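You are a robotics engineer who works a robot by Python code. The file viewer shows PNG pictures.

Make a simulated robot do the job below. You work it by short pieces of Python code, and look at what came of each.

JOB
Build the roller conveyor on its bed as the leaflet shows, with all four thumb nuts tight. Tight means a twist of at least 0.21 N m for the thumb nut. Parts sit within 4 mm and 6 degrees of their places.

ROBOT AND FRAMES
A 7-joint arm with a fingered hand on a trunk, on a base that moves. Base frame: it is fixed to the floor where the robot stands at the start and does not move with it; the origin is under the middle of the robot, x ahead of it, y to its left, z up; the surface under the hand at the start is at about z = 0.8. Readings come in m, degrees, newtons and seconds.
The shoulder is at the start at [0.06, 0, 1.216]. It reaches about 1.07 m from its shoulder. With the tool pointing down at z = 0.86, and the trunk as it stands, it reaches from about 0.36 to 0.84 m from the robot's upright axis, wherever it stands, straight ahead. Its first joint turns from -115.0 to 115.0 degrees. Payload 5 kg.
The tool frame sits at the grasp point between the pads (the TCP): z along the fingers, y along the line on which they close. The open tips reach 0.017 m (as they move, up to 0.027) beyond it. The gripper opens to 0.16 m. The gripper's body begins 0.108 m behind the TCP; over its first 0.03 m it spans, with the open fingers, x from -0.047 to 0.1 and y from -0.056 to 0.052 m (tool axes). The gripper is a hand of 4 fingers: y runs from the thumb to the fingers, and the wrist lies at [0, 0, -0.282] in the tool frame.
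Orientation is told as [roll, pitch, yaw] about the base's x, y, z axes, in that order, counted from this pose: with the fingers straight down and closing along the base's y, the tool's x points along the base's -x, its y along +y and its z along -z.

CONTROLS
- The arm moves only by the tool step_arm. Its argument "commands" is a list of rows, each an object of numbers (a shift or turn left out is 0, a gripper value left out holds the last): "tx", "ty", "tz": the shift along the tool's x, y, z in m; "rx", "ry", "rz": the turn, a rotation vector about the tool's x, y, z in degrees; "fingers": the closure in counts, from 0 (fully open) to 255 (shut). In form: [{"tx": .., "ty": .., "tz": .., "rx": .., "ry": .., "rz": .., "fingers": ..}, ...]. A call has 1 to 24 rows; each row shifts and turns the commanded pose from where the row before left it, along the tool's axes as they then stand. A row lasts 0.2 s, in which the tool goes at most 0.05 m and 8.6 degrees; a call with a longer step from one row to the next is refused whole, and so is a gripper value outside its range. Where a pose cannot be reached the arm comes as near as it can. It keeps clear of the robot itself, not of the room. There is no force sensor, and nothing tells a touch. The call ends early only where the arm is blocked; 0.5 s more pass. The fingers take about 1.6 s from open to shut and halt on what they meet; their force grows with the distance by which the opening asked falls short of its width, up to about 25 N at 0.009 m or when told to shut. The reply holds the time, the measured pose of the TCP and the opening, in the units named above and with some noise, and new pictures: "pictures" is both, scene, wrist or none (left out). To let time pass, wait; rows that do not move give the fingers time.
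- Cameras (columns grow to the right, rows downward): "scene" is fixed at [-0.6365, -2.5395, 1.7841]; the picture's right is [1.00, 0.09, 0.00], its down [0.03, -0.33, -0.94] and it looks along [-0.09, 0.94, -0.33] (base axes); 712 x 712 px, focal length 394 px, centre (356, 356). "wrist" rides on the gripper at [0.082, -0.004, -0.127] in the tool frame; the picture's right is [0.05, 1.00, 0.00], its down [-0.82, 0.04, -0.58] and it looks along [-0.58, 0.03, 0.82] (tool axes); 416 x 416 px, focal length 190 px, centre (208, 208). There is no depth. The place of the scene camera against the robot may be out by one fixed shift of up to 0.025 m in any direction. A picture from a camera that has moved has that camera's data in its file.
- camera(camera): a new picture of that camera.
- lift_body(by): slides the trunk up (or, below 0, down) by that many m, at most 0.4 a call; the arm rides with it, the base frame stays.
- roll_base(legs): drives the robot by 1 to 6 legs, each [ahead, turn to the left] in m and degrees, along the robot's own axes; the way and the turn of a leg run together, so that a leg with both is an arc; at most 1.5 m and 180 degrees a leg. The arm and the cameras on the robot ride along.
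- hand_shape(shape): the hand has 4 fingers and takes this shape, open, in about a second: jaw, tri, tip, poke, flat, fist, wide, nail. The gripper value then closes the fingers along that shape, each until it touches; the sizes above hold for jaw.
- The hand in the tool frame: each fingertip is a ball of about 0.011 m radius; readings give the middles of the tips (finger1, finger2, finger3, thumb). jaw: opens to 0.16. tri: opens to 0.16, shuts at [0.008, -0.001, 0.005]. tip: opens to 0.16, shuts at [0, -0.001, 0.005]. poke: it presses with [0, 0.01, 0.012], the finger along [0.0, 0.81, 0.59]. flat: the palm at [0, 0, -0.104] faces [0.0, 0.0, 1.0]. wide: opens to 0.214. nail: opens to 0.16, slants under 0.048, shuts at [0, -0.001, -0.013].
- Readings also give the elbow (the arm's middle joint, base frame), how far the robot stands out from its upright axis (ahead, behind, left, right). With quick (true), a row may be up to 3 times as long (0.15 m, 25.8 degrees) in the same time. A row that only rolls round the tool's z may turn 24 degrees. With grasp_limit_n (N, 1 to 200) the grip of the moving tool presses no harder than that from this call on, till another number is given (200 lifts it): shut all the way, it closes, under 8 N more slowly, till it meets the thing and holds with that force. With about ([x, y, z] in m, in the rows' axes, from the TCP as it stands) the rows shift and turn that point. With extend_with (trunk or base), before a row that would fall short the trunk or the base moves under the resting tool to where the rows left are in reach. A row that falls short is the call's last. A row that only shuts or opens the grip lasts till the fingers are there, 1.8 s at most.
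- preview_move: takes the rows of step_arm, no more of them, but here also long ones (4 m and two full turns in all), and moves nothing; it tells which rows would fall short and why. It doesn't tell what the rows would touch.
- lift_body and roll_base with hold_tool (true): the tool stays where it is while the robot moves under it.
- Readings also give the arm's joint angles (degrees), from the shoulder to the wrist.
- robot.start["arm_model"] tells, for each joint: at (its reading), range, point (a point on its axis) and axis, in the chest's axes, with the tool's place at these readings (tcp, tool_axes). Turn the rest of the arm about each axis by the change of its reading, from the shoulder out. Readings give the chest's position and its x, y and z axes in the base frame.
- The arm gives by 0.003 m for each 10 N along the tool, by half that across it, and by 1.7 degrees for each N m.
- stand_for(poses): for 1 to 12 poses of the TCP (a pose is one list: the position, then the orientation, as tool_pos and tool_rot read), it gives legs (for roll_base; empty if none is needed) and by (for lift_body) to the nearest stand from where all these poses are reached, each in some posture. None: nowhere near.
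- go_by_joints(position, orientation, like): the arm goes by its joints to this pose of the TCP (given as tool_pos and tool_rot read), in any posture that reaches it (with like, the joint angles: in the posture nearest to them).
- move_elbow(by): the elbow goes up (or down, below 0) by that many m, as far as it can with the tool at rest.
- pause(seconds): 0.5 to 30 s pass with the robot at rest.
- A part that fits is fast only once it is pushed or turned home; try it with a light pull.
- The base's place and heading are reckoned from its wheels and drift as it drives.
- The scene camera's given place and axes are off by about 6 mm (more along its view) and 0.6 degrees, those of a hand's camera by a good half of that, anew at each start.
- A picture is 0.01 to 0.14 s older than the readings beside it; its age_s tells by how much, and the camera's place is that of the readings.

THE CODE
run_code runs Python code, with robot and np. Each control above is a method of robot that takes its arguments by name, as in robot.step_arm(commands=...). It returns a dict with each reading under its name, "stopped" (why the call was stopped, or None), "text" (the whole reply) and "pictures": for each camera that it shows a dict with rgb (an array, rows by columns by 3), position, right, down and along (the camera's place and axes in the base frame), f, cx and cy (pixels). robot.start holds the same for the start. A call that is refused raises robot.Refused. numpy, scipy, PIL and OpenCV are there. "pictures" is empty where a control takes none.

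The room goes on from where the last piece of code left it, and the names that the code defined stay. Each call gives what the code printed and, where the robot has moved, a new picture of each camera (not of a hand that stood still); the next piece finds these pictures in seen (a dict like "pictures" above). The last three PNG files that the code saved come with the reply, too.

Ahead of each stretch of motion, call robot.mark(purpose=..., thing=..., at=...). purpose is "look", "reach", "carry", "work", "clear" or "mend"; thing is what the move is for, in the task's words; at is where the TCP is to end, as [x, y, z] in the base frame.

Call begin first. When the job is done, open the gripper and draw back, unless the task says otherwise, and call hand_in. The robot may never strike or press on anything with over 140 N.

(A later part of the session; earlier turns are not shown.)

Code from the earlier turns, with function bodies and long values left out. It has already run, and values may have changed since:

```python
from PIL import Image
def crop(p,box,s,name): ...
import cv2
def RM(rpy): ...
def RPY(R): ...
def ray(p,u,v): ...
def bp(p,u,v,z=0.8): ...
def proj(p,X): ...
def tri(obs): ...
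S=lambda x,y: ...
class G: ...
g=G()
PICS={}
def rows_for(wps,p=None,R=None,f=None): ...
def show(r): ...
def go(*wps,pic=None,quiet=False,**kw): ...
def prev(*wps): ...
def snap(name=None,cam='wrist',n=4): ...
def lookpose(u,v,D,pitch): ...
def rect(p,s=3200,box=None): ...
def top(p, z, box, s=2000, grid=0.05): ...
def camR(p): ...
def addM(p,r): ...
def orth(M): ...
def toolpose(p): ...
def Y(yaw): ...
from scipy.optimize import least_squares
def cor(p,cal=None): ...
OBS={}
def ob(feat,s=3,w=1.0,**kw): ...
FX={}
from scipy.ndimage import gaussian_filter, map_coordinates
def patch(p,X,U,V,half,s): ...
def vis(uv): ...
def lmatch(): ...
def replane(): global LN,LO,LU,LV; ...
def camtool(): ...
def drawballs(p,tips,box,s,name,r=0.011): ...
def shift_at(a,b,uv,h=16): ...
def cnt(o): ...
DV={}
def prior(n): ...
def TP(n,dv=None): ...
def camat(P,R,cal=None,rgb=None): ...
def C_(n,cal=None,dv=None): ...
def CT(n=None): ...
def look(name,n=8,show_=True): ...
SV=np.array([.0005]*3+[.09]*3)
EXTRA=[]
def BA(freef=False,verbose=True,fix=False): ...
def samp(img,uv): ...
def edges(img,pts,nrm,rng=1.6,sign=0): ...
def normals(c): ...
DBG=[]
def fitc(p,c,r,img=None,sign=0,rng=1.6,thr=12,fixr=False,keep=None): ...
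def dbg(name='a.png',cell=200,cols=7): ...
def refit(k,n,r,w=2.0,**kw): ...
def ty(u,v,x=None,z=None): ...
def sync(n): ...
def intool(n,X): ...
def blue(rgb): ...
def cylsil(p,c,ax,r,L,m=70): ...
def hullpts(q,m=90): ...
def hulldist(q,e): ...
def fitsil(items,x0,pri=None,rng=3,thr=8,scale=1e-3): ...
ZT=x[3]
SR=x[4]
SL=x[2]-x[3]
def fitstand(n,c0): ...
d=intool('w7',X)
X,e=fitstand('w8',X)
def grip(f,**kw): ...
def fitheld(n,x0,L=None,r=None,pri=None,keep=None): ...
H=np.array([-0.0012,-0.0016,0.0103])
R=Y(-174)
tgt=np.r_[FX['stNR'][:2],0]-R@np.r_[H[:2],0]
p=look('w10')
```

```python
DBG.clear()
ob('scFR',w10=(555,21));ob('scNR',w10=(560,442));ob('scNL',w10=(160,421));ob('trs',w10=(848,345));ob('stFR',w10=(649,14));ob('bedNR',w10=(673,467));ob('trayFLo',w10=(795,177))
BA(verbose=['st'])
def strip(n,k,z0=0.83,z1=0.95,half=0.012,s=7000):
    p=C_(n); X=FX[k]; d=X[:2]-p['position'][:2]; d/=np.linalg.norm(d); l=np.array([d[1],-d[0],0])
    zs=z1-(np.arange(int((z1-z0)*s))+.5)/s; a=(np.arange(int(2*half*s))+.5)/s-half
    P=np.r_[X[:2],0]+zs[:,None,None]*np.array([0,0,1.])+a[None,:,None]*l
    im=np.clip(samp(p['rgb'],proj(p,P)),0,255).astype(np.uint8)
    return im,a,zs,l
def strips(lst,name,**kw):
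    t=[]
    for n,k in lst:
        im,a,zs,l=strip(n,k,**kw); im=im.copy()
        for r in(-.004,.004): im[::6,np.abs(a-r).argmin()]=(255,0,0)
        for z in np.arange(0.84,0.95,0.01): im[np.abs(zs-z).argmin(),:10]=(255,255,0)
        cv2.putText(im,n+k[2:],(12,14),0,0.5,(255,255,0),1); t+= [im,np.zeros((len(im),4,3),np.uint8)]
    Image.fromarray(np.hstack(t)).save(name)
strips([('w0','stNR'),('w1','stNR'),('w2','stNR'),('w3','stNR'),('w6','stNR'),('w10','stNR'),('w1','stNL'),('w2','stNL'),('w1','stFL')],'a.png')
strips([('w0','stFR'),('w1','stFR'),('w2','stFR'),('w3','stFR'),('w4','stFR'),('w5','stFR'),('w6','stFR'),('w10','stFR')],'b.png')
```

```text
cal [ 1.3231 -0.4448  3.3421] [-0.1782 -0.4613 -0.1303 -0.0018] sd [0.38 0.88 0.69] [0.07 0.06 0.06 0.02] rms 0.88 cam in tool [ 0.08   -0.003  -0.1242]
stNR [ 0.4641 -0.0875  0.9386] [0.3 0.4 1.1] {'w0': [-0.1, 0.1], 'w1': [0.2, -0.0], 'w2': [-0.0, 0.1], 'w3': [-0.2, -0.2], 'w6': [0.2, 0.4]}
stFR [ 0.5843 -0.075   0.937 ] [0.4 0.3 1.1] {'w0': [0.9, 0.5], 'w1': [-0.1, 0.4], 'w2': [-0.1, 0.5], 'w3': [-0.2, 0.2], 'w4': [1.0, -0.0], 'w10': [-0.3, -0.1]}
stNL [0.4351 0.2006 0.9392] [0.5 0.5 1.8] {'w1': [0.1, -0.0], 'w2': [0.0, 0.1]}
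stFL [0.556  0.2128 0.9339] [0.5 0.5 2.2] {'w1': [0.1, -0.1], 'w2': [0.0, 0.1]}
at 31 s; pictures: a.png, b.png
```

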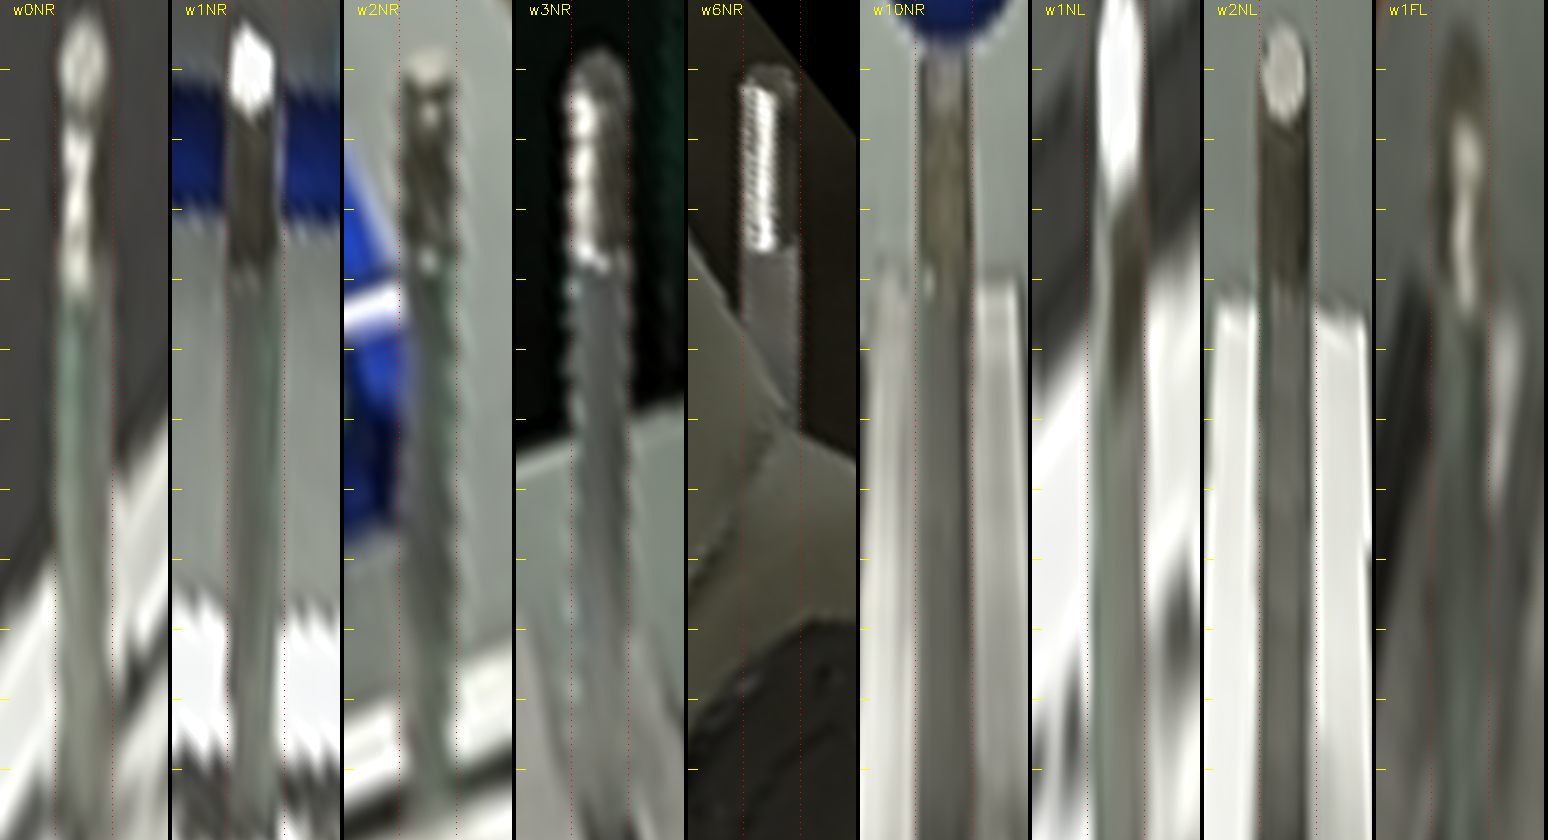

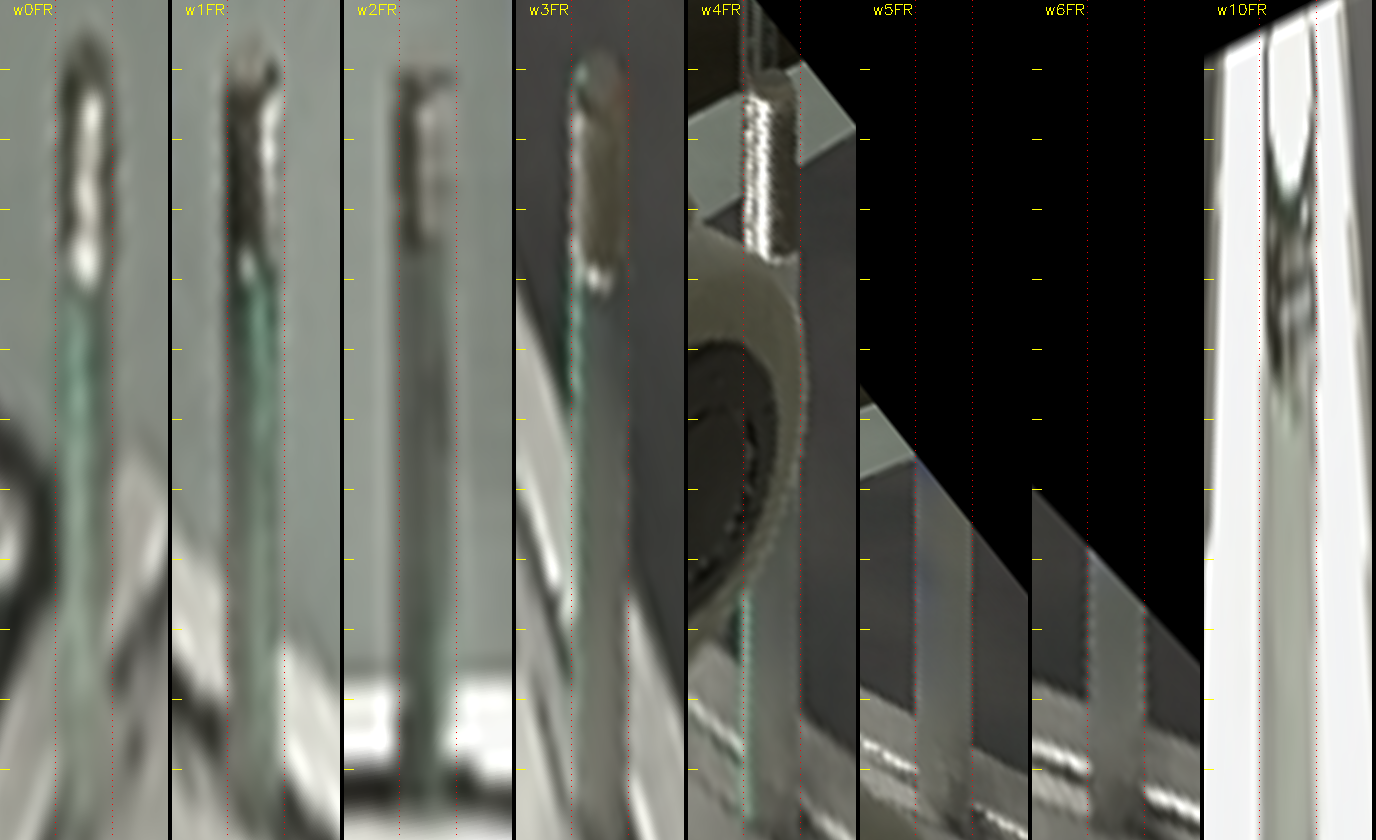

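```python
for k in OBS:
    for n,(u,v,w) in OBS[k].items():
        if k in FX and np.abs(proj(C_(n),FX[k])-[u,v]).max()>1.2: print('outlier',k,n,proj(C_(n),FX[k])-[u,v])
EX,EY=np.array([1.,0,0]),np.array([0,1.,0])
def locate(n,verbose=True):
    ks=[k for k in OBS if n in OBS[k] and k in FX]
    X=np.array([FX[k] for k in ks]); uv=np.array([OBS[k][n][:2] for k in ks]); w=np.array([OBS[k][n][2] for k in ks])
    s=least_squares(lambda d:np.r_[((proj(C_(n,None,d),X)-uv)*w[:,None]/0.3).ravel(),d/SV],np.zeros(6),loss='soft_l1',x_scale=SV); DV[n]=s.x
    if verbose: print('locate',n,'dv',np.r_[s.x[:3]*1000,s.x[3:]].round(2),{k:np.round(proj(C_(n),FX[k])-OBS[k][n][:2],1).tolist() for k in ks})
def track(n,refs,half=0.009,s=2500,mincc=0.8,skip=(),w=1.5,verbose=True):
    if isinstance(refs,str): refs=[refs]
    for k in list(OBS):
        if k not in FX or k[:2] in('L_','st') or k in skip or k in GONE: continue
        for ref in refs:
            if ref not in OBS[k]: continue
            pr=C_(ref); X=bp(pr,*OBS[k][ref][:2],FX[k][2]); h=0.018 if k[:3]=='nut' else half; m=10
            A,uva=patch(pr,X,EX,EY,h,s); B,uvb=patch(C_(n),X,EX,EY,h+m/s,s)
            if min(uva.min(),uvb.min())<0 or max(uva.max(),uvb.max())>415: continue
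            A=gaussian_filter(A,(1.5,1.5,0)); B=gaussian_filter(B,(1.5,1.5,0)); mm=(B.shape[0]-A.shape[0])/2
            cc=cv2.matchTemplate(B,A,cv2.TM_CCOEFF_NORMED); j,i=np.unravel_index(cc.argmax(),cc.shape)
            if cc.max()<mincc or min(i,j)==0 or max(i,j)==cc.shape[0]-1: continue
            di=(cc[j,i-1]-cc[j,i+1])/(2*(cc[j,i-1]-2*cc[j,i]+cc[j,i+1])); dj=(cc[j-1,i]-cc[j+1,i])/(2*(cc[j-1,i]-2*cc[j,i]+cc[j+1,i]))
            OBS[k][n]=(*proj(C_(n),X+EX*(i+di-m)/s-EY*(j+dj-m)/s),w); break
    if any(n in OBS[k] for k in OBS): locate(n,verbose)
    else: print('no features')
GONE={'spB','spC'}
def studoff(n,k,z0,z1,r=0.0039):
    """sideways offset of the stud from the map's place, as seen in view n"""
    im,a,zs,l=strip(n,k,z0,z1); pr=im.astype(float).mean(0); d=np.linalg.norm(gaussian_filter(pr,(2,0),order=(1,0)),axis=1)
    e=[]
    for sg in(-1,1):
        m=np.abs(a-sg*r)<0.0017; i=np.where(m)[0][d[m].argmax()]; w=np.clip(d-0.7*d[i],0,None)*(np.abs(a-a[i])<0.001); e.append((w*a).sum()/w.sum())
    return np.mean(e),e[1]-e[0],l
print(studoff('w10','stNR',0.912,0.93))
xh,e=fitheld('w10',[*H,0,0]); bot=xh[:3]+np.array([xh[3],xh[4],1])*SL/2
P,R=TP('w10'); off=FX['stNR']-(P+R@bot); print('bottom in tool',bot,'stud - bottom',off)
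sync('w10'); Rn=Y(-174); tgt=FX['stNR']+[0,0,0.0035]-Rn@bot
go(dict(p=tgt,R=Rn,v=0.008),dict(n=1))
p=look('w11'); track('w11','w10'); P,R=TP('w11'); xh,e=fitheld('w11',[*H,0,0]); bot=xh[:3]+np.array([xh[3],xh[4],1])*SL/2
print(xh,'stud - bottom',(FX['stNR']-(P+R@bot))*1000,studoff('w11','stNR',0.88,0.91)); crop(p,(168,138,248,238),10,'b.png'); DBG.clear()
```

```text
outlier trayFLo w10 [3.2976 0.6021]
(np.float64(0.00019942835105486397), np.float64(0.007871801642880028), array([-0.1302,  0.9915,  0.    ]))
bottom in tool [-0.0015 -0.0017  0.0299] stud - bottom [-0.0009 -0.0008 -0.0334]
t 32.0 pos [0.4655, -0.089, 0.9716] rot [0.1, 0.1, -173.9] open 0.0185 stop None | err mm [-0.2  0.1 -0.4] deg [-0.1 -0.1  0.1] J [-34.9, 31.2, -54.2, 127.7, 28.4, 46.8, 23.7]
w11 tool [ 0.4648 -0.0896  0.9723] [   0.08    0.06 -173.88] err mm [-0.9 -0.5  0.3] deg [-0.07 -0.07  0.12]
locate w11 dv [-0.38  0.04  0.03  0.06  0.01 -0.02] {'scNR': [-0.1, 0.2], 'scNL': [-0.0, 0.0], 'bedNR': [-0.1, -0.5], 'trs': [-0.1, -0.3], 'trayFLo': [4.0, 0.3]}
[-0.0014 -0.0016  0.0103  0.0007 -0.0069] stud - bottom [ 1.1976  0.3992 -3.8894] (np.float64(0.000387947515576135), np.float64(0.007602759841460589), array([-0.1188,  0.9929,  0.    ]))
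at 32 s; pictures: scene, wrist, b.png
```

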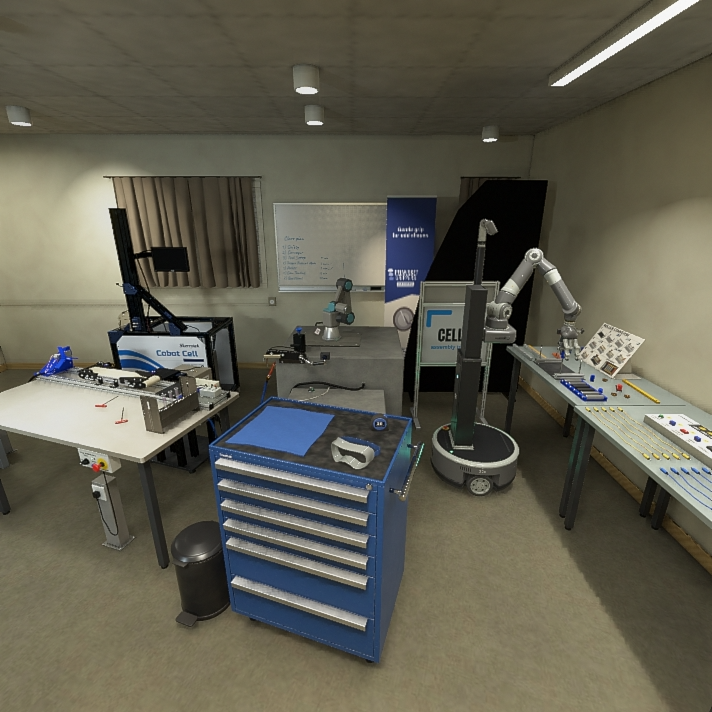

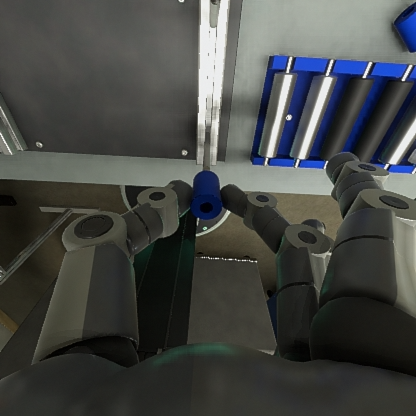

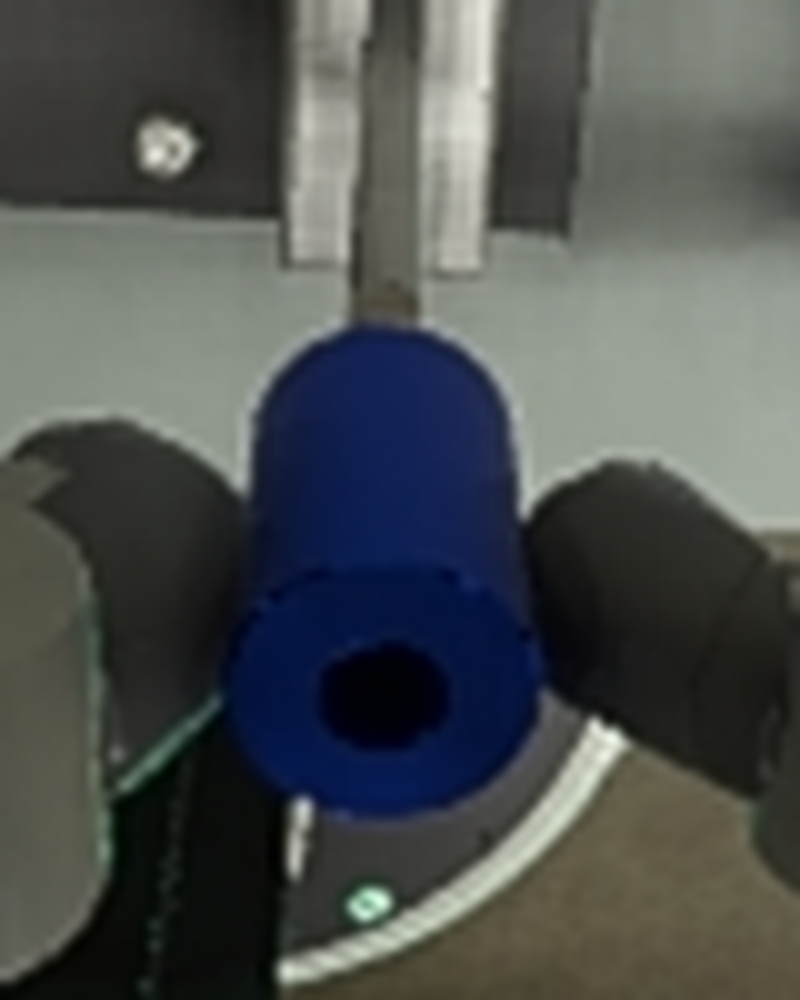

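```python
OBS['trayFLo'].pop('w10');OBS['trayFLo'].pop('w11'); locate('w10');locate('w11')
P,R=TP('w11'); off=FX['stNR']-(P+R@bot); o,wd,l=studoff('w11','stNR',0.88,0.91); off=off+l*o*0.8; print(off)
sync('w11'); go(dict(p=g.p+[off[0],off[1],-0.001]),dict(n=1),dict(p=g.p+[off[0],off[1],-0.009],v=0.002),dict(n=1))
p=look('w12'); track('w12','w11'); P,R=TP('w12'); xh,e=fitheld('w12',[*H,0,0],pri=lambda y:[(y[2]-H[2])/0.003]); b2=xh[:3]+np.array([xh[3],xh[4],1])*SL/2
print(xh,'stud - bottom',(FX['stNR']-(P+R@b2))*1000,studoff('w12','stNR',0.88,0.905)); crop(p,(168,138,248,238),10,'b.png'); DBG.clear()
```

```text
locate w10 dv [ 0.22 -0.   -0.   -0.06 -0.02  0.02] {'scNR': [0.1, 0.3], 'scFR': [0.2, 0.0], 'scNL': [-0.0, -0.0], 'stFR': [-0.2, -0.0], 'bedNR': [0.0, -0.4], 'trs': [0.1, 0.0]}
locate w11 dv [-0.17  0.28 -0.02  0.05  0.02  0.05] {'scNR': [-0.0, 0.3], 'scNL': [-0.0, 0.0], 'bedNR': [-0.0, -0.3], 'trs': [-0.0, -0.0]}
[ 0.0009  0.0006 -0.0038]
t 33.7 pos [0.4652, -0.0883, 0.9631] rot [0.1, 0.1, -174.0] open 0.0185 stop None | err mm [-0.4  0.4 -0.2] deg [-0.1 -0.1 -0.2] J [-33.6, 32.3, -52.6, 127.6, 30.3, 45.8, 22.8]
w12 tool [ 0.4655 -0.0891  0.9626] [   0.04    0.09 -173.96] err mm [-0.1 -0.4 -0.7] deg [ 0.   -0.05 -0.13]
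locate w12 dv [ 0.31 -0.45  0.29  0.05 -0.01  0.04] {'scNR': [0.2, 0.4], 'scNL': [-0.1, 0.0], 'bedNR': [0.1, -0.3], 'trs': [-0.0, -0.0]}
[-0.004  -0.0014  0.0144  0.0514 -0.0228] stud - bottom [1.3716 0.4876 9.5927] (np.float64(0.00041165747200119156), np.float64(0.0072786533869119), array([-0.1159,  0.9933,  0.    ]))
at 34 s; pictures: scene, wrist, b.png
```

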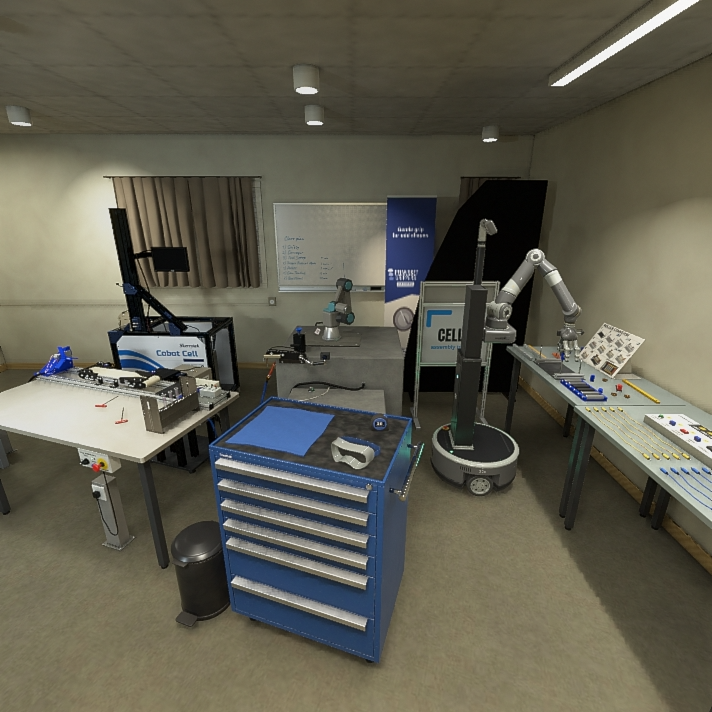

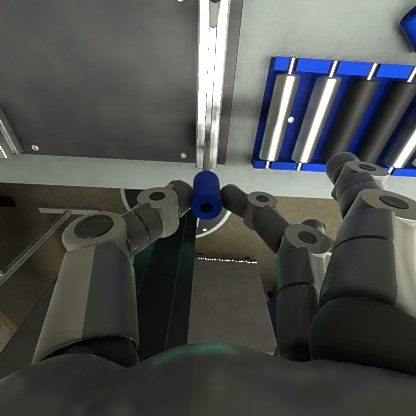

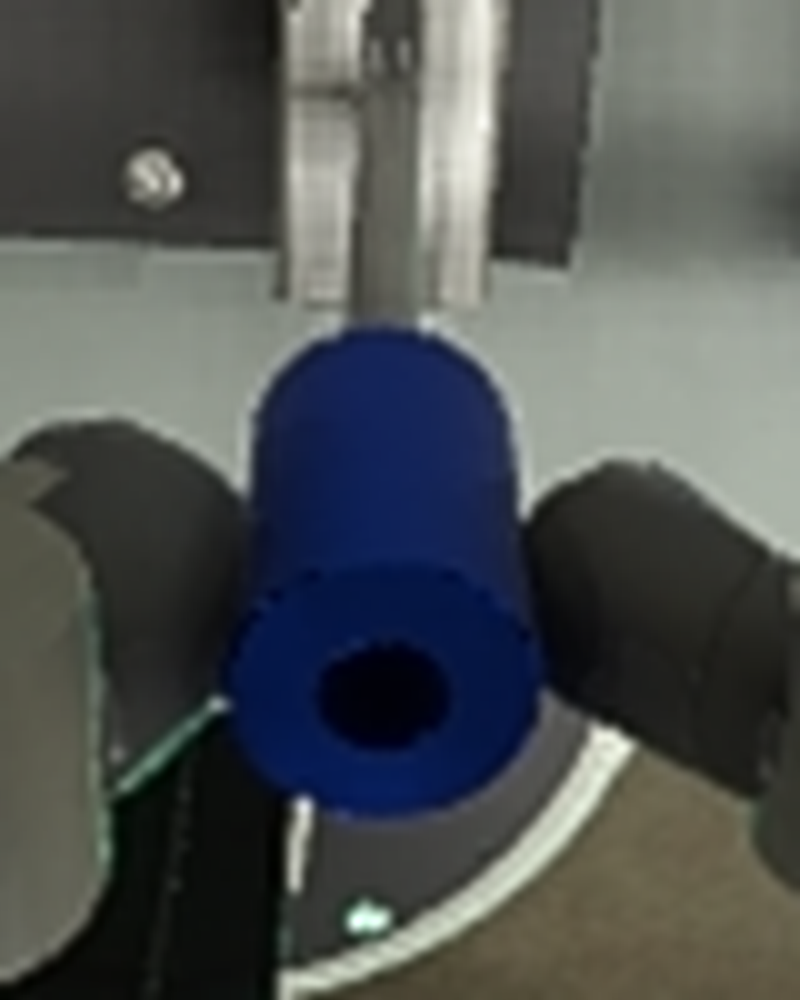

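```python
go(dict(p=g.p+[0,0,-0.015],v=0.005),dict(p=np.r_[g.p[:2],0.880],v=0.012),dict(p=np.r_[g.p[:2],0.870],v=0.004),dict(n=1))
p=look('w13'); track('w13',['w12','w10']); xh,e=fitheld('w13',[*H,0,0]); print(xh,e); crop(p,(108,108,308,308),6,'b.png'); DBG.clear()
```

```text
t 36.5 pos [0.4651, -0.0883, 0.8715] rot [0.1, 0.1, -174.0] open 0.0186 stop None | err mm [-0.5  0.4  1.5] deg [-0.1 -0.1 -0.2] J [-22.9, 42.6, -39.3, 126.9, 48.6, 35.4, 13.1]
w13 tool [ 0.4657 -0.0887  0.8711] [   0.03    0.13 -173.97] err mm [ 0.1 -0.   1.1] deg [ 0.01 -0.08 -0.13]
no features
[-0.0012 -0.0018  0.0104 -0.0149 -0.0072] 0.13098139071807136
at 37 s; pictures: scene, wrist, b.png
```

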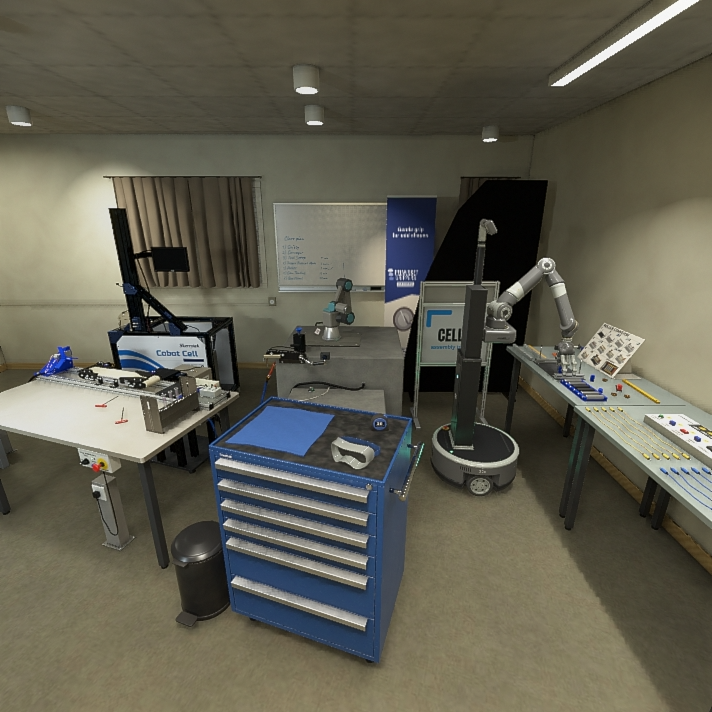

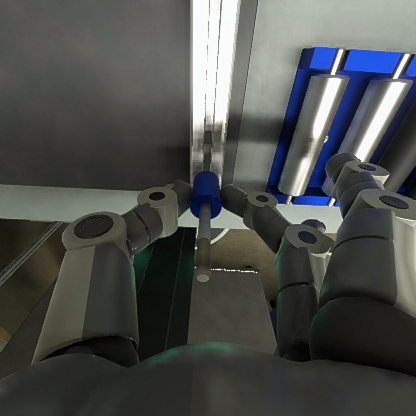

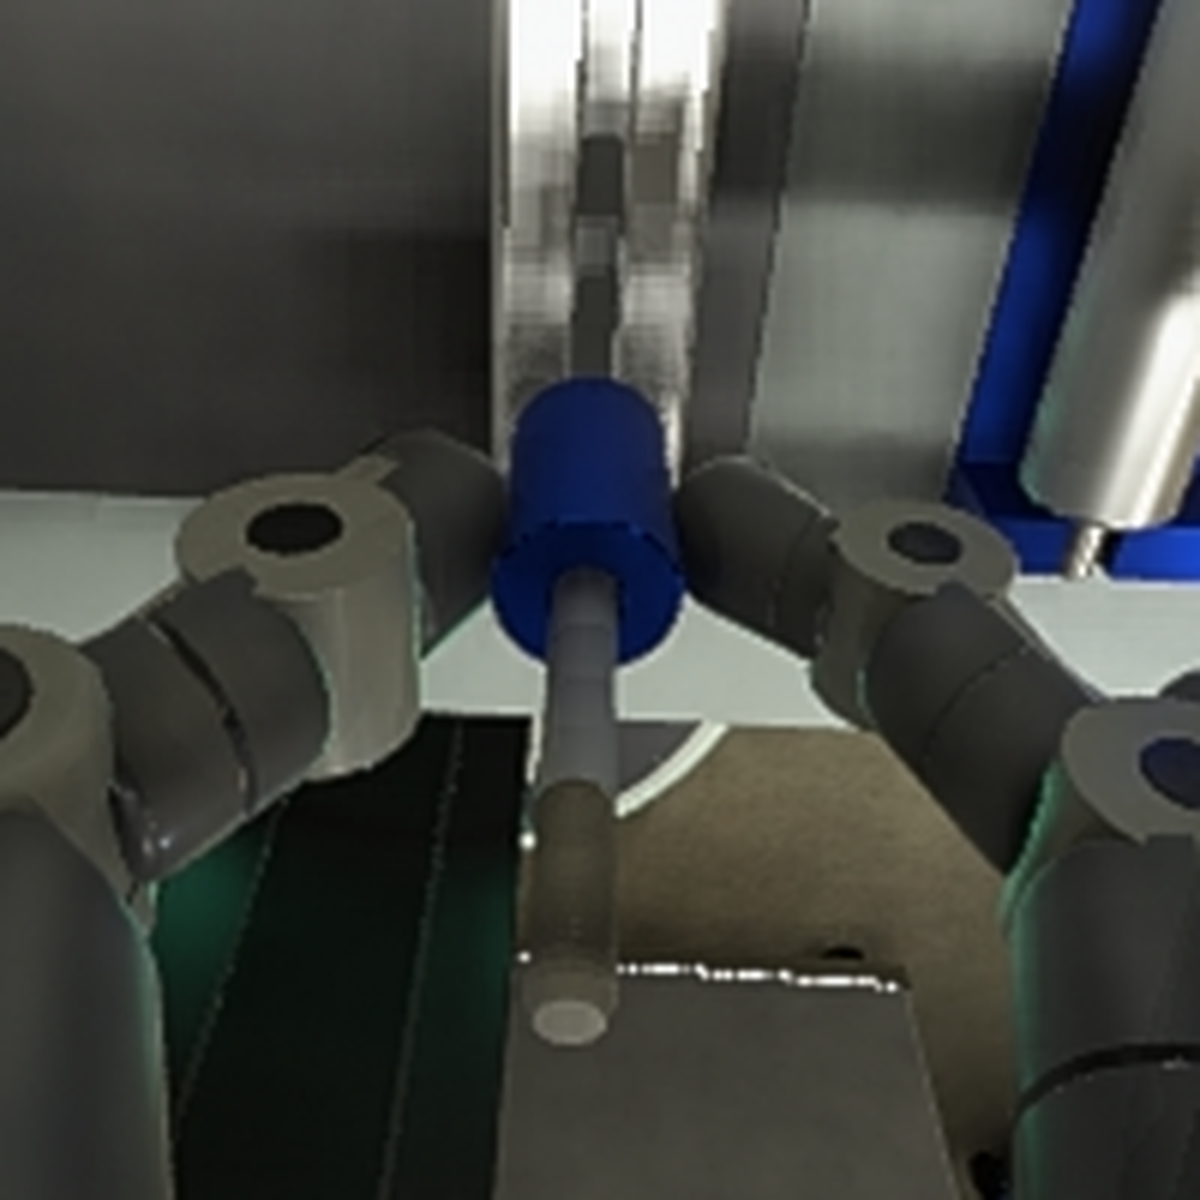

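```python
OBS['stNR']['w13']=(203,278.3,1.0); print(fitc(C_('w13'),bp(C_('w13'),203,278.3,0.939),0.003,thr=5)); DBG.clear()
go(dict(p=g.p+[0,0,-0.002]),quiet=True)
robot.mark(purpose='clear',thing='spacer',at=[g.p[0],g.p[1],0.98])
grip(cnt(0.065))
go(dict(p=g.p+[0,0,0.02],v=0.01),dict(p=np.r_[g.p[:2],0.985],v=0.03),quiet=True)
R=Y(-174); tgt=np.r_[0.6514,-0.1144,0.8325]+R[:,1]*0.0015
robot.mark(purpose='reach',thing='spacer',at=tgt.tolist())
go(dict(p=[0.62,-0.112,0.99],R=R),dict(p=tgt+[0,0,0.13],v=0.03),dict(p=tgt+[0,0,0.03],v=0.025),dict(p=tgt,v=0.009),dict(n=1))
p=look('w14'); track('w14',['w5','w4']); X,e=fitstand('w14',FX['spA']); print(X,intool('w14',X)); crop(p,(108,108,308,308),5,'a.png'); DBG.clear()
```

```text
(array([ 0.4626, -0.087 ,  0.939 ]), np.float64(0.0030057863277098583), 0.0539531131621402, 60)
t 38.7 pos [0.4659, -0.0879, 0.8688] rot [0.1, 0.2, -174.0] open 0.064 stop None | err mm [0.3 0.8 0.8] deg [-0.1 -0.2 -0.2] J [-22.6, 42.9, -39.0, 126.9, 49.1, 35.1, 12.8]
[[0.0301, 0.1228, -0.0117], [-0.0002, 0.0429, 0.0067], [-0.03, 0.122, -0.013], [-0.0006, -0.0452, 0.004]]
t 43.6 pos [0.6533, -0.116, 0.8319] rot [0.0, 0.1, -174.0] open 0.0643 stop None | err mm [ 1.7 -0.1 -0.6] deg [ 0.  -0.1 -0. ] J [-16.1, 63.4, -39.8, 88.8, 36.7, 55.2, 24.8]
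w14 tool [ 0.6536 -0.1162  0.8319] [  -0.01    0.11 -173.98] err mm [ 2.  -0.3 -0.6] deg [ 0.02 -0.11  0.02]
locate w14 dv [-1.3  -0.63 -0.01 -0.01 -0.12  0.09] {'spA': [-0.0, 0.1], 'bedNR': [0.2, -0.1]}
[ 0.6516 -0.1141  0.8415] [-0.0003 -0.0027 -0.0096]
at 44 s; pictures: scene, wrist, a.png
```

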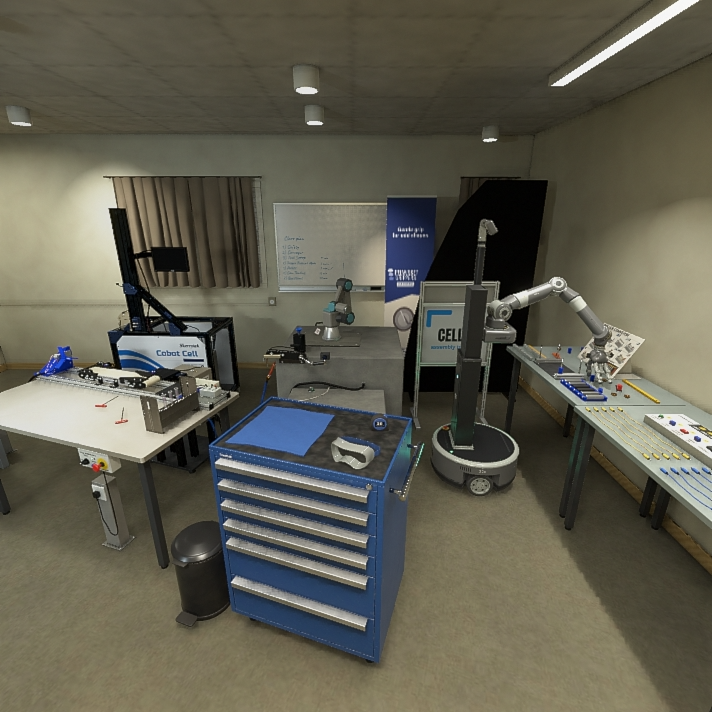

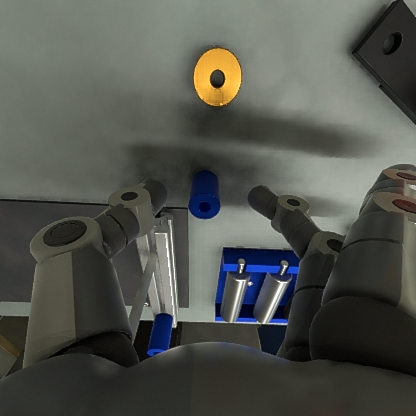

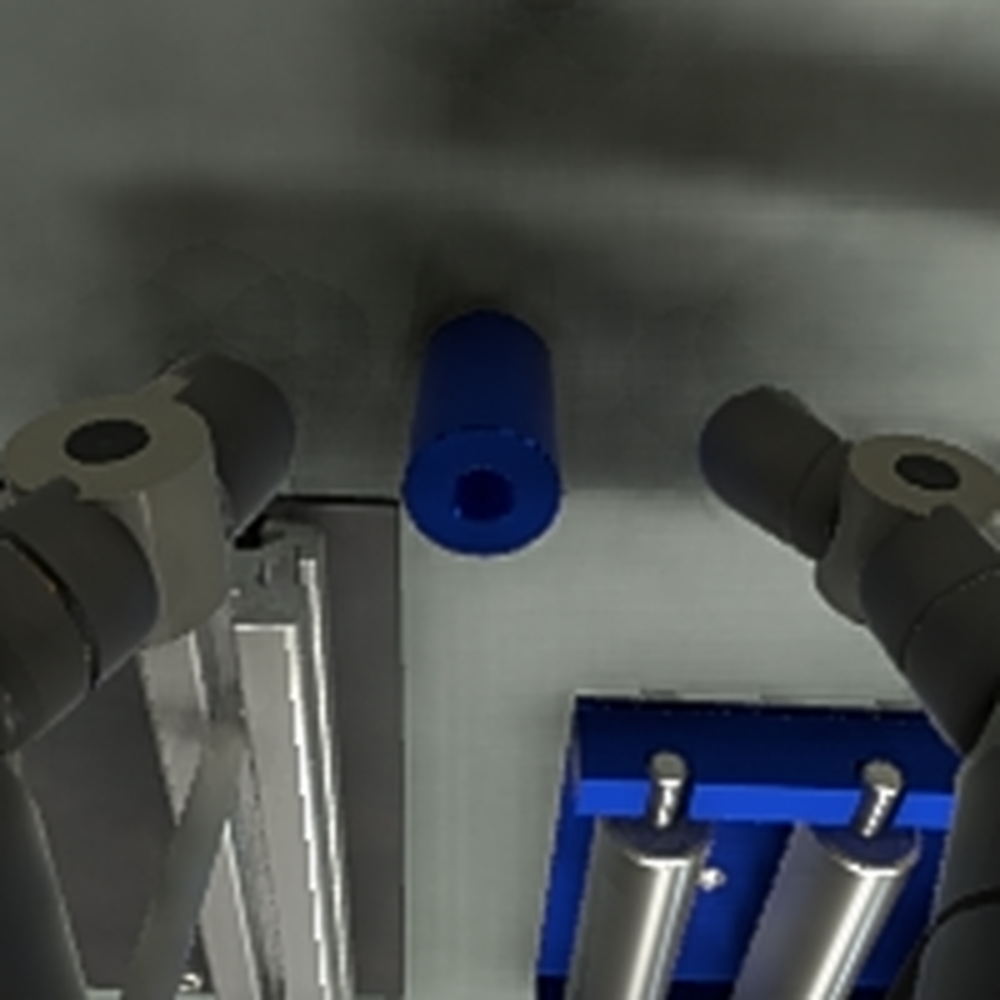

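```python
ob('nutA',s=1,w14=proj(C_('w14'),FX['nutA'])); print(refit('nutA','w14',0.0146,w=3)); ob('trs',s=1,w14=(108+710/5,108+879/5)); ob('trayFLo',s=1,w14=(108+577/5,108+778/5)); ob('bedFR',s=1,w14=(108+398/5,108+506/5))
BA(verbose=['st']); DBG.clear()
sync('w14'); d=intool('w14',fitstand('w14',FX['spA'])[0]); print(d)
go(dict(p=g.p+g.R@np.array([d[0],d[1]+0.0016,0]),R=Y(-174),f=cnt(0.04),n=4),dict(n=1),quiet=True)
grip(255,grasp_limit_n=6); GONE.add('spA')
p=look('w15'); P,R=TP('w14'); hz=P[2]-(ZT+SL/2); xh,e=fitheld('w15',[0,-0.0015,hz,0,0]); print(xh,e); H=xh[:3]
assert abs(xh[4])<0.04 and abs(xh[3])<0.05 and e<0.3
R=Y(-174); tgt=np.r_[FX['stNL'][:2],0]-R@np.r_[H[:2],0]
robot.mark(purpose='carry',thing='spacer',at=[tgt[0],tgt[1],0.87])
go(dict(p=g.p+[0,0,0.03],v=0.01),dict(p=g.p+[0,0,0.15],v=0.04),dict(p=[0.61,-0.06,1.02],v=0.045),dict(p=tgt+[0.01,-0.015,1.015],v=0.045),dict(p=tgt+[0,0,1.01],v=0.007),dict(n=1),grasp_limit_n=10)
p=look('w16'); crop(p,(0,0,416,416),3,'a.png'); crop(p,(168,138,248,238),10,'b.png'); print(fitheld('w16',[*H,0,0]),proj(C_('w16'),FX['stNL']))
```

```text
('nutA', 'w14', np.float64(14.47), 0.08, 60)
cal [ 1.5662 -0.7942  3.4121] [-0.203  -0.4742 -0.1655 -0.0018] sd [0.33 0.83 0.68] [0.06 0.06 0.06 0.02] rms 0.66 cam in tool [ 0.0803 -0.0028 -0.124 ]
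stNR [ 0.464  -0.0874  0.9385] [0.3 0.3 1.1] {'w0': [-0.0, 0.1], 'w1': [0.1, -0.1], 'w2': [-0.1, 0.2], 'w3': [-0.3, -0.2], 'w6': [0.1, 0.5], 'w13': [0.0, -0.1]}
stFR [ 0.5844 -0.0749  0.9368] [0.4 0.3 1.1] {'w0': [0.9, 0.6], 'w1': [-0.1, 0.5], 'w2': [-0.1, 0.6], 'w3': [-0.3, 0.2], 'w4': [0.9, -0.1], 'w10': [-0.2, -0.1]}
stNL [0.435  0.2008 0.9386] [0.5 0.5 1.7] {'w1': [0.1, -0.0], 'w2': [0.0, 0.1]}
stFL [0.5561 0.213  0.9333] [0.5 0.5 2.2] {'w1': [0.1, -0.1], 'w2': [0.0, 0.1]}
[-0.0001 -0.0025 -0.0094]
t 46.5 pos [0.6543, -0.1163, 0.8322] rot [-0.1, 0.2, -174.4] open 0.02 stop None | err mm [ 1.5 -0.7  0.1] deg [ 0.1 -0.2 -0.4] J [-16.2, 63.4, -40.0, 88.9, 36.8, 55.3, 25.2]
[[0.0296, 0.1157, -0.0078], [-0.0004, 0.0179, 0.006], [-0.03, 0.1152, -0.0068], [-0.0001, -0.0236, 0.0041]]
w15 tool [ 0.6536 -0.1169  0.8325] [  -0.05    0.15 -174.43] err mm [ 0.8 -1.3  0.4] deg [ 0.06 -0.14 -0.43]
[-0.0002 -0.0021  0.0102 -0.0153 -0.0155] 0.10431739845275312
t 50.5 pos [0.4382, 0.199, 1.0108] rot [0.0, -0.1, -174.5] open 0.0182 stop None | err mm [2.8 0.3 0.8] deg [-0.   0.1 -0.5] J [-80.0, 30.1, -60.9, 124.2, 22.5, 54.5, 65.3]
w16 tool [0.4378 0.1982 1.0117] [  -0.01   -0.21 -174.53] err mm [ 2.4 -0.6  1.7] deg [-0.01  0.21 -0.53]
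(array([-0.0007, -0.0021,  0.0102, -0.0138, -0.0208]), 0.17520142508888625) [205.813  165.0126]
at 51 s; pictures: scene, wrist, a.png, b.png
```

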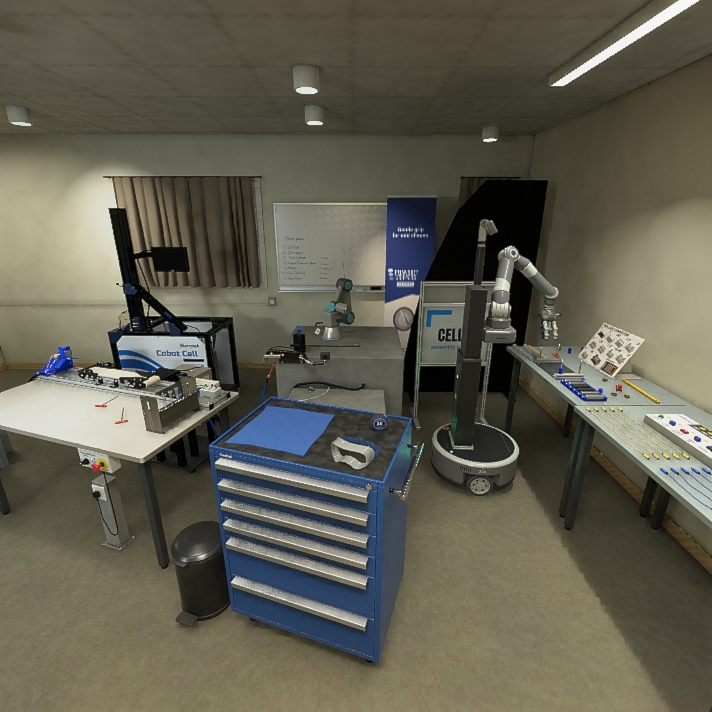

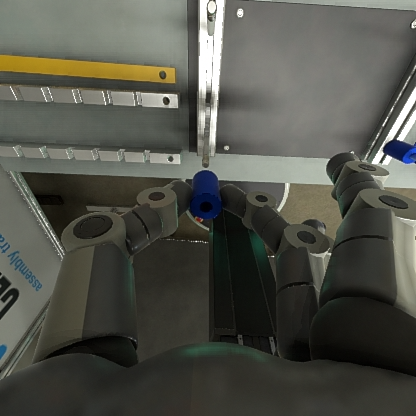

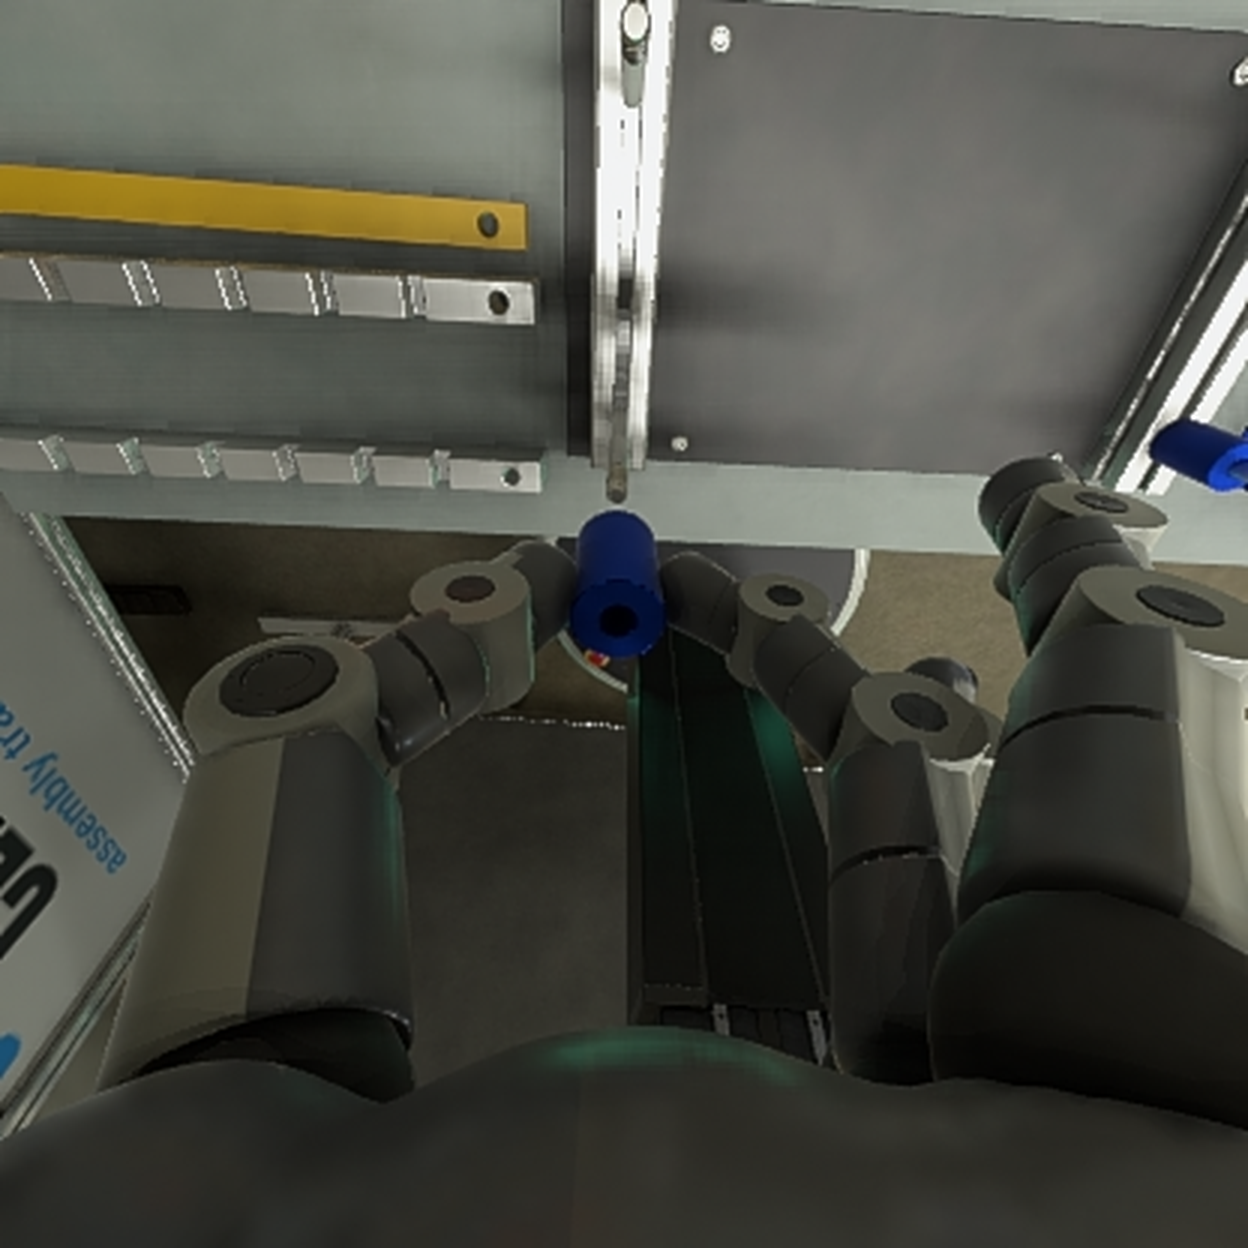

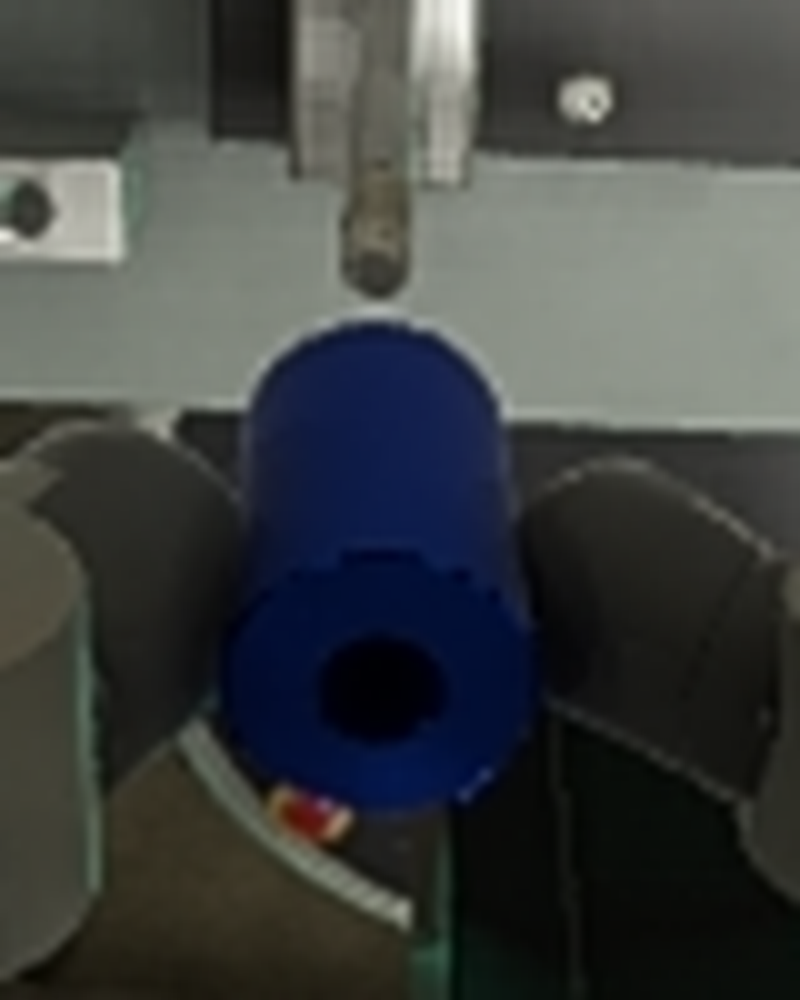

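```python
DBG.clear()
ob('stNL',s=1,w=1.5,w16=(205.6,165.5));ob('stFL',w16=(635,20));ob('scFL',w16=(721,39));ob('scNL',w16=(680,443));ob('y1h',w16=(487,224));ob('r2h',w16=(499,301));ob('r1h',w16=(512,476));ob('bedNL',w16=(567,456))
for k in['y1h','r2h','r1h']: print(refit(k,'w16',0.005))
print(refit('stFL','w16',0.003,w=1))
for n in ['w0','w1','w2']:
    u,v,w=OBS['stFR'][n]; OBS['stFR'][n]=(u,v,0.5)
u,v,w=OBS['stFL']['w1']; OBS['stFL']['w1']=(u,v,0.4)
def bedcon(D):
    a,b,c,d=D['stNR'],D['stFR'],D['stFL'],D['stNL']; L=d-a; Wd=b-a
    r=list((a+c-b-d)/0.0001)+[L@Wd/np.linalg.norm(L)/0.0001,(a[2]-b[2])/0.0002,(a[2]-d[2])/0.0003]
    r+=[(D[k][2]-D['scNR'][2])/0.0004 for k in('scFR','scNL','scFL')]+[(D['r1h'][2]-D['r2h'][2])/0.0002]+[(D[k][2]-D['nutA'][2])/0.0003 for k in('nutB','nutC')]
    return r
EXTRA[:]=[bedcon]
BA(verbose=['st','r','y','sc','o']); DBG.clear()
print(np.linalg.norm(FX['stNL']-FX['stNR']),np.linalg.norm(FX['stFR']-FX['stNR']))
def botof(xh): return xh[:3]+np.array([xh[3],xh[4],1])*SL/2
xh,e=fitheld('w16',[*H,0,0]); bot=botof(xh); P,R=TP('w16'); print(xh,(FX['stNL']-(P+R@bot))*1000,studoff('w16','stNL',0.912,0.93))
sync('w16'); Rn=Y(-174); tgt=FX['stNL']+[0,0,0.0035]-Rn@bot
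go(dict(p=tgt,R=Rn,v=0.008),dict(n=1))
p=look('w17'); track('w17','w16'); P,R=TP('w17'); xh,e=fitheld('w17',[*H,0,0]); bot=botof(xh)
print(xh,'stud - bottom',(FX['stNL']-(P+R@bot))*1000,studoff('w17','stNL',0.88,0.91)); crop(p,(168,138,248,238),8,'b.png'); DBG.clear()
```

```text
('y1h', 'w16', np.float64(4.86), 0.05, 60)
('r2h', 'w16', np.float64(4.99), 0.08, 60)
('r1h', 'w16', np.float64(4.51), 0.16, 60)
('stFL', 'w16', np.float64(3.64), 0.2, 42)
cal [ 1.5114 -1.2175  3.554 ] [-0.2142 -0.4421 -0.1445 -0.002 ] sd [0.31 0.75 0.65] [0.06 0.05 0.05 0.02] rms 0.68 cam in tool [ 0.0805 -0.0028 -0.1236]
scNR [ 0.4389 -0.0549  0.807 ] [0.4 0.3 1.1] {'w0': [0.1, 0.2], 'w1': [0.3, 0.6], 'w2': [0.4, -0.2], 'w3': [0.4, 0.1], 'w10': [0.0, 0.2], 'w11': [-0.1, 0.1], 'w12': [0.1, 0.1]}
scFR [ 0.6031 -0.0383  0.8069] [0.4 0.3 1.1] {'w0': [-0.0, 0.2], 'w1': [0.3, 0.0], 'w2': [0.2, -0.0], 'w3': [0.2, -0.4], 'w4': [0.0, -0.2], 'w5': [-0.1, 0.4], 'w10': [0.0, 0.2]}
scNL [0.4164 0.1634 0.807 ] [0.4 0.4 1.1] {'w0': [-0.0, 0.0], 'w1': [-0.0, -0.2], 'w2': [0.4, -0.2], 'w3': [-0.1, -0.3], 'w10': [0.1, -0.0], 'w11': [0.0, 0.0], 'w12': [-0.1, 0.0], 'w16': [0.2, 0.4]}
scFL [0.581  0.1801 0.807 ] [0.5 0.4 1.2] {'w1': [0.0, -0.3], 'w2': [0.2, -0.0], 'w16': [0.0, -0.0]}
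r1h [0.3906 0.2557 0.827 ] [0.5 0.5 1.4] {'w1': [-0.0, -0.0], 'w2': [0.0, 0.1], 'w16': [-0.1, -0.0]}
r2h [0.4759 0.2645 0.8269] [0.4 0.4 1.4] {'w1': [0.0, 0.0], 'w2': [-0.0, 0.0], 'w16': [0.0, -0.0]}
y1h [0.5054 0.2716 0.8158] [0.4 0.5 1.9] {'w1': [-0.0, -0.0], 'w2': [-0.1, -0.1], 'w16': [0.2, -0.1]}
oh [0.608  0.279  0.8083] [0.7 0.6 2.3] {'w1': [-0.1, 0.0], 'w2': [-0.0, -0.0]}
y2a [ 0.8538 -0.1132  0.811 ] [1.9 0.8 2.1] {'w0': [-0.0, 0.0], 'w1': [0.0, -0.0]}
y2b [ 0.866  -0.4039  0.8148] [1.6 1.6 2. ] {'w0': [-0.1, 0.2], 'w1': [0.4, -0.3], 'w2': [-0.1, 0.4]}
stNR [ 0.4637 -0.0873  0.9376] [0.3 0.3 1. ] {'w0': [0.0, -0.0], 'w1': [0.3, -0.2], 'w2': [-0.2, -0.1], 'w3': [-0.2, -0.3], 'w6': [0.3, 0.3], 'w13': [0.0, -0.1]}
stFR [ 0.5851 -0.0752  0.9373] [0.3 0.3 1. ] {'w0': [0.9, 1.1], 'w1': [-0.4, 1.0], 'w2': [0.1, 1.1], 'w3': [-0.2, 0.2], 'w4': [0.3, 0.4], 'w10': [-0.0, -0.4]}
stNL [0.4348 0.2008 0.9377] [0.3 0.3 1.1] {'w1': [-0.0, -0.0], 'w2': [0.2, 0.1], 'w16': [-0.1, -0.0]}
stFL [0.5562 0.213  0.9374] [0.4 0.3 1. ] {'w1': [0.4, 1.0], 'w2': [0.2, 0.5], 'w16': [-0.4, 0.3]}
0.289613662148201 0.12196923960571335
[-0.0002 -0.002   0.0102 -0.0195 -0.0224] [ -2.1053   0.2727 -43.5756] (np.float64(0.00015759057095848794), np.float64(0.008100396473600214), array([-0.099 ,  0.9951,  0.    ]))
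t 52.1 pos [0.4351, 0.2017, 0.9705] rot [-0.5, 0.1, -173.9] open 0.0186 stop None | err mm [-0.5  3.2 -0.5] deg [ 0.5 -0.   0.1] J [-75.4, 33.5, -54.8, 125.8, 30.5, 48.7, 61.8]
w17 tool [0.4347 0.2008 0.9702] [  -0.36    0.04 -173.87] err mm [-1.   2.4 -0.8] deg [ 0.37 -0.    0.13]
locate w17 dv [ 0.29 -0.93 -0.06 -0.09 -0.02 -0.05] {'scNL': [0.1, 0.5], 'r1h': [-0.6, -0.1], 'r2h': [-0.0, 0.0], 'y1h': [0.1, 0.0], 'bedNL': [0.3, -0.4]}
[-0.0002 -0.002   0.0102 -0.0104 -0.0288] stud - bottom [ 0.5346 -1.7112 -2.6653] (np.float64(0.00013935236331176753), np.float64(0.007044005631518388), array([-0.1221,  0.9925,  0.    ]))
at 52 s; pictures: scene, wrist, b.png
```

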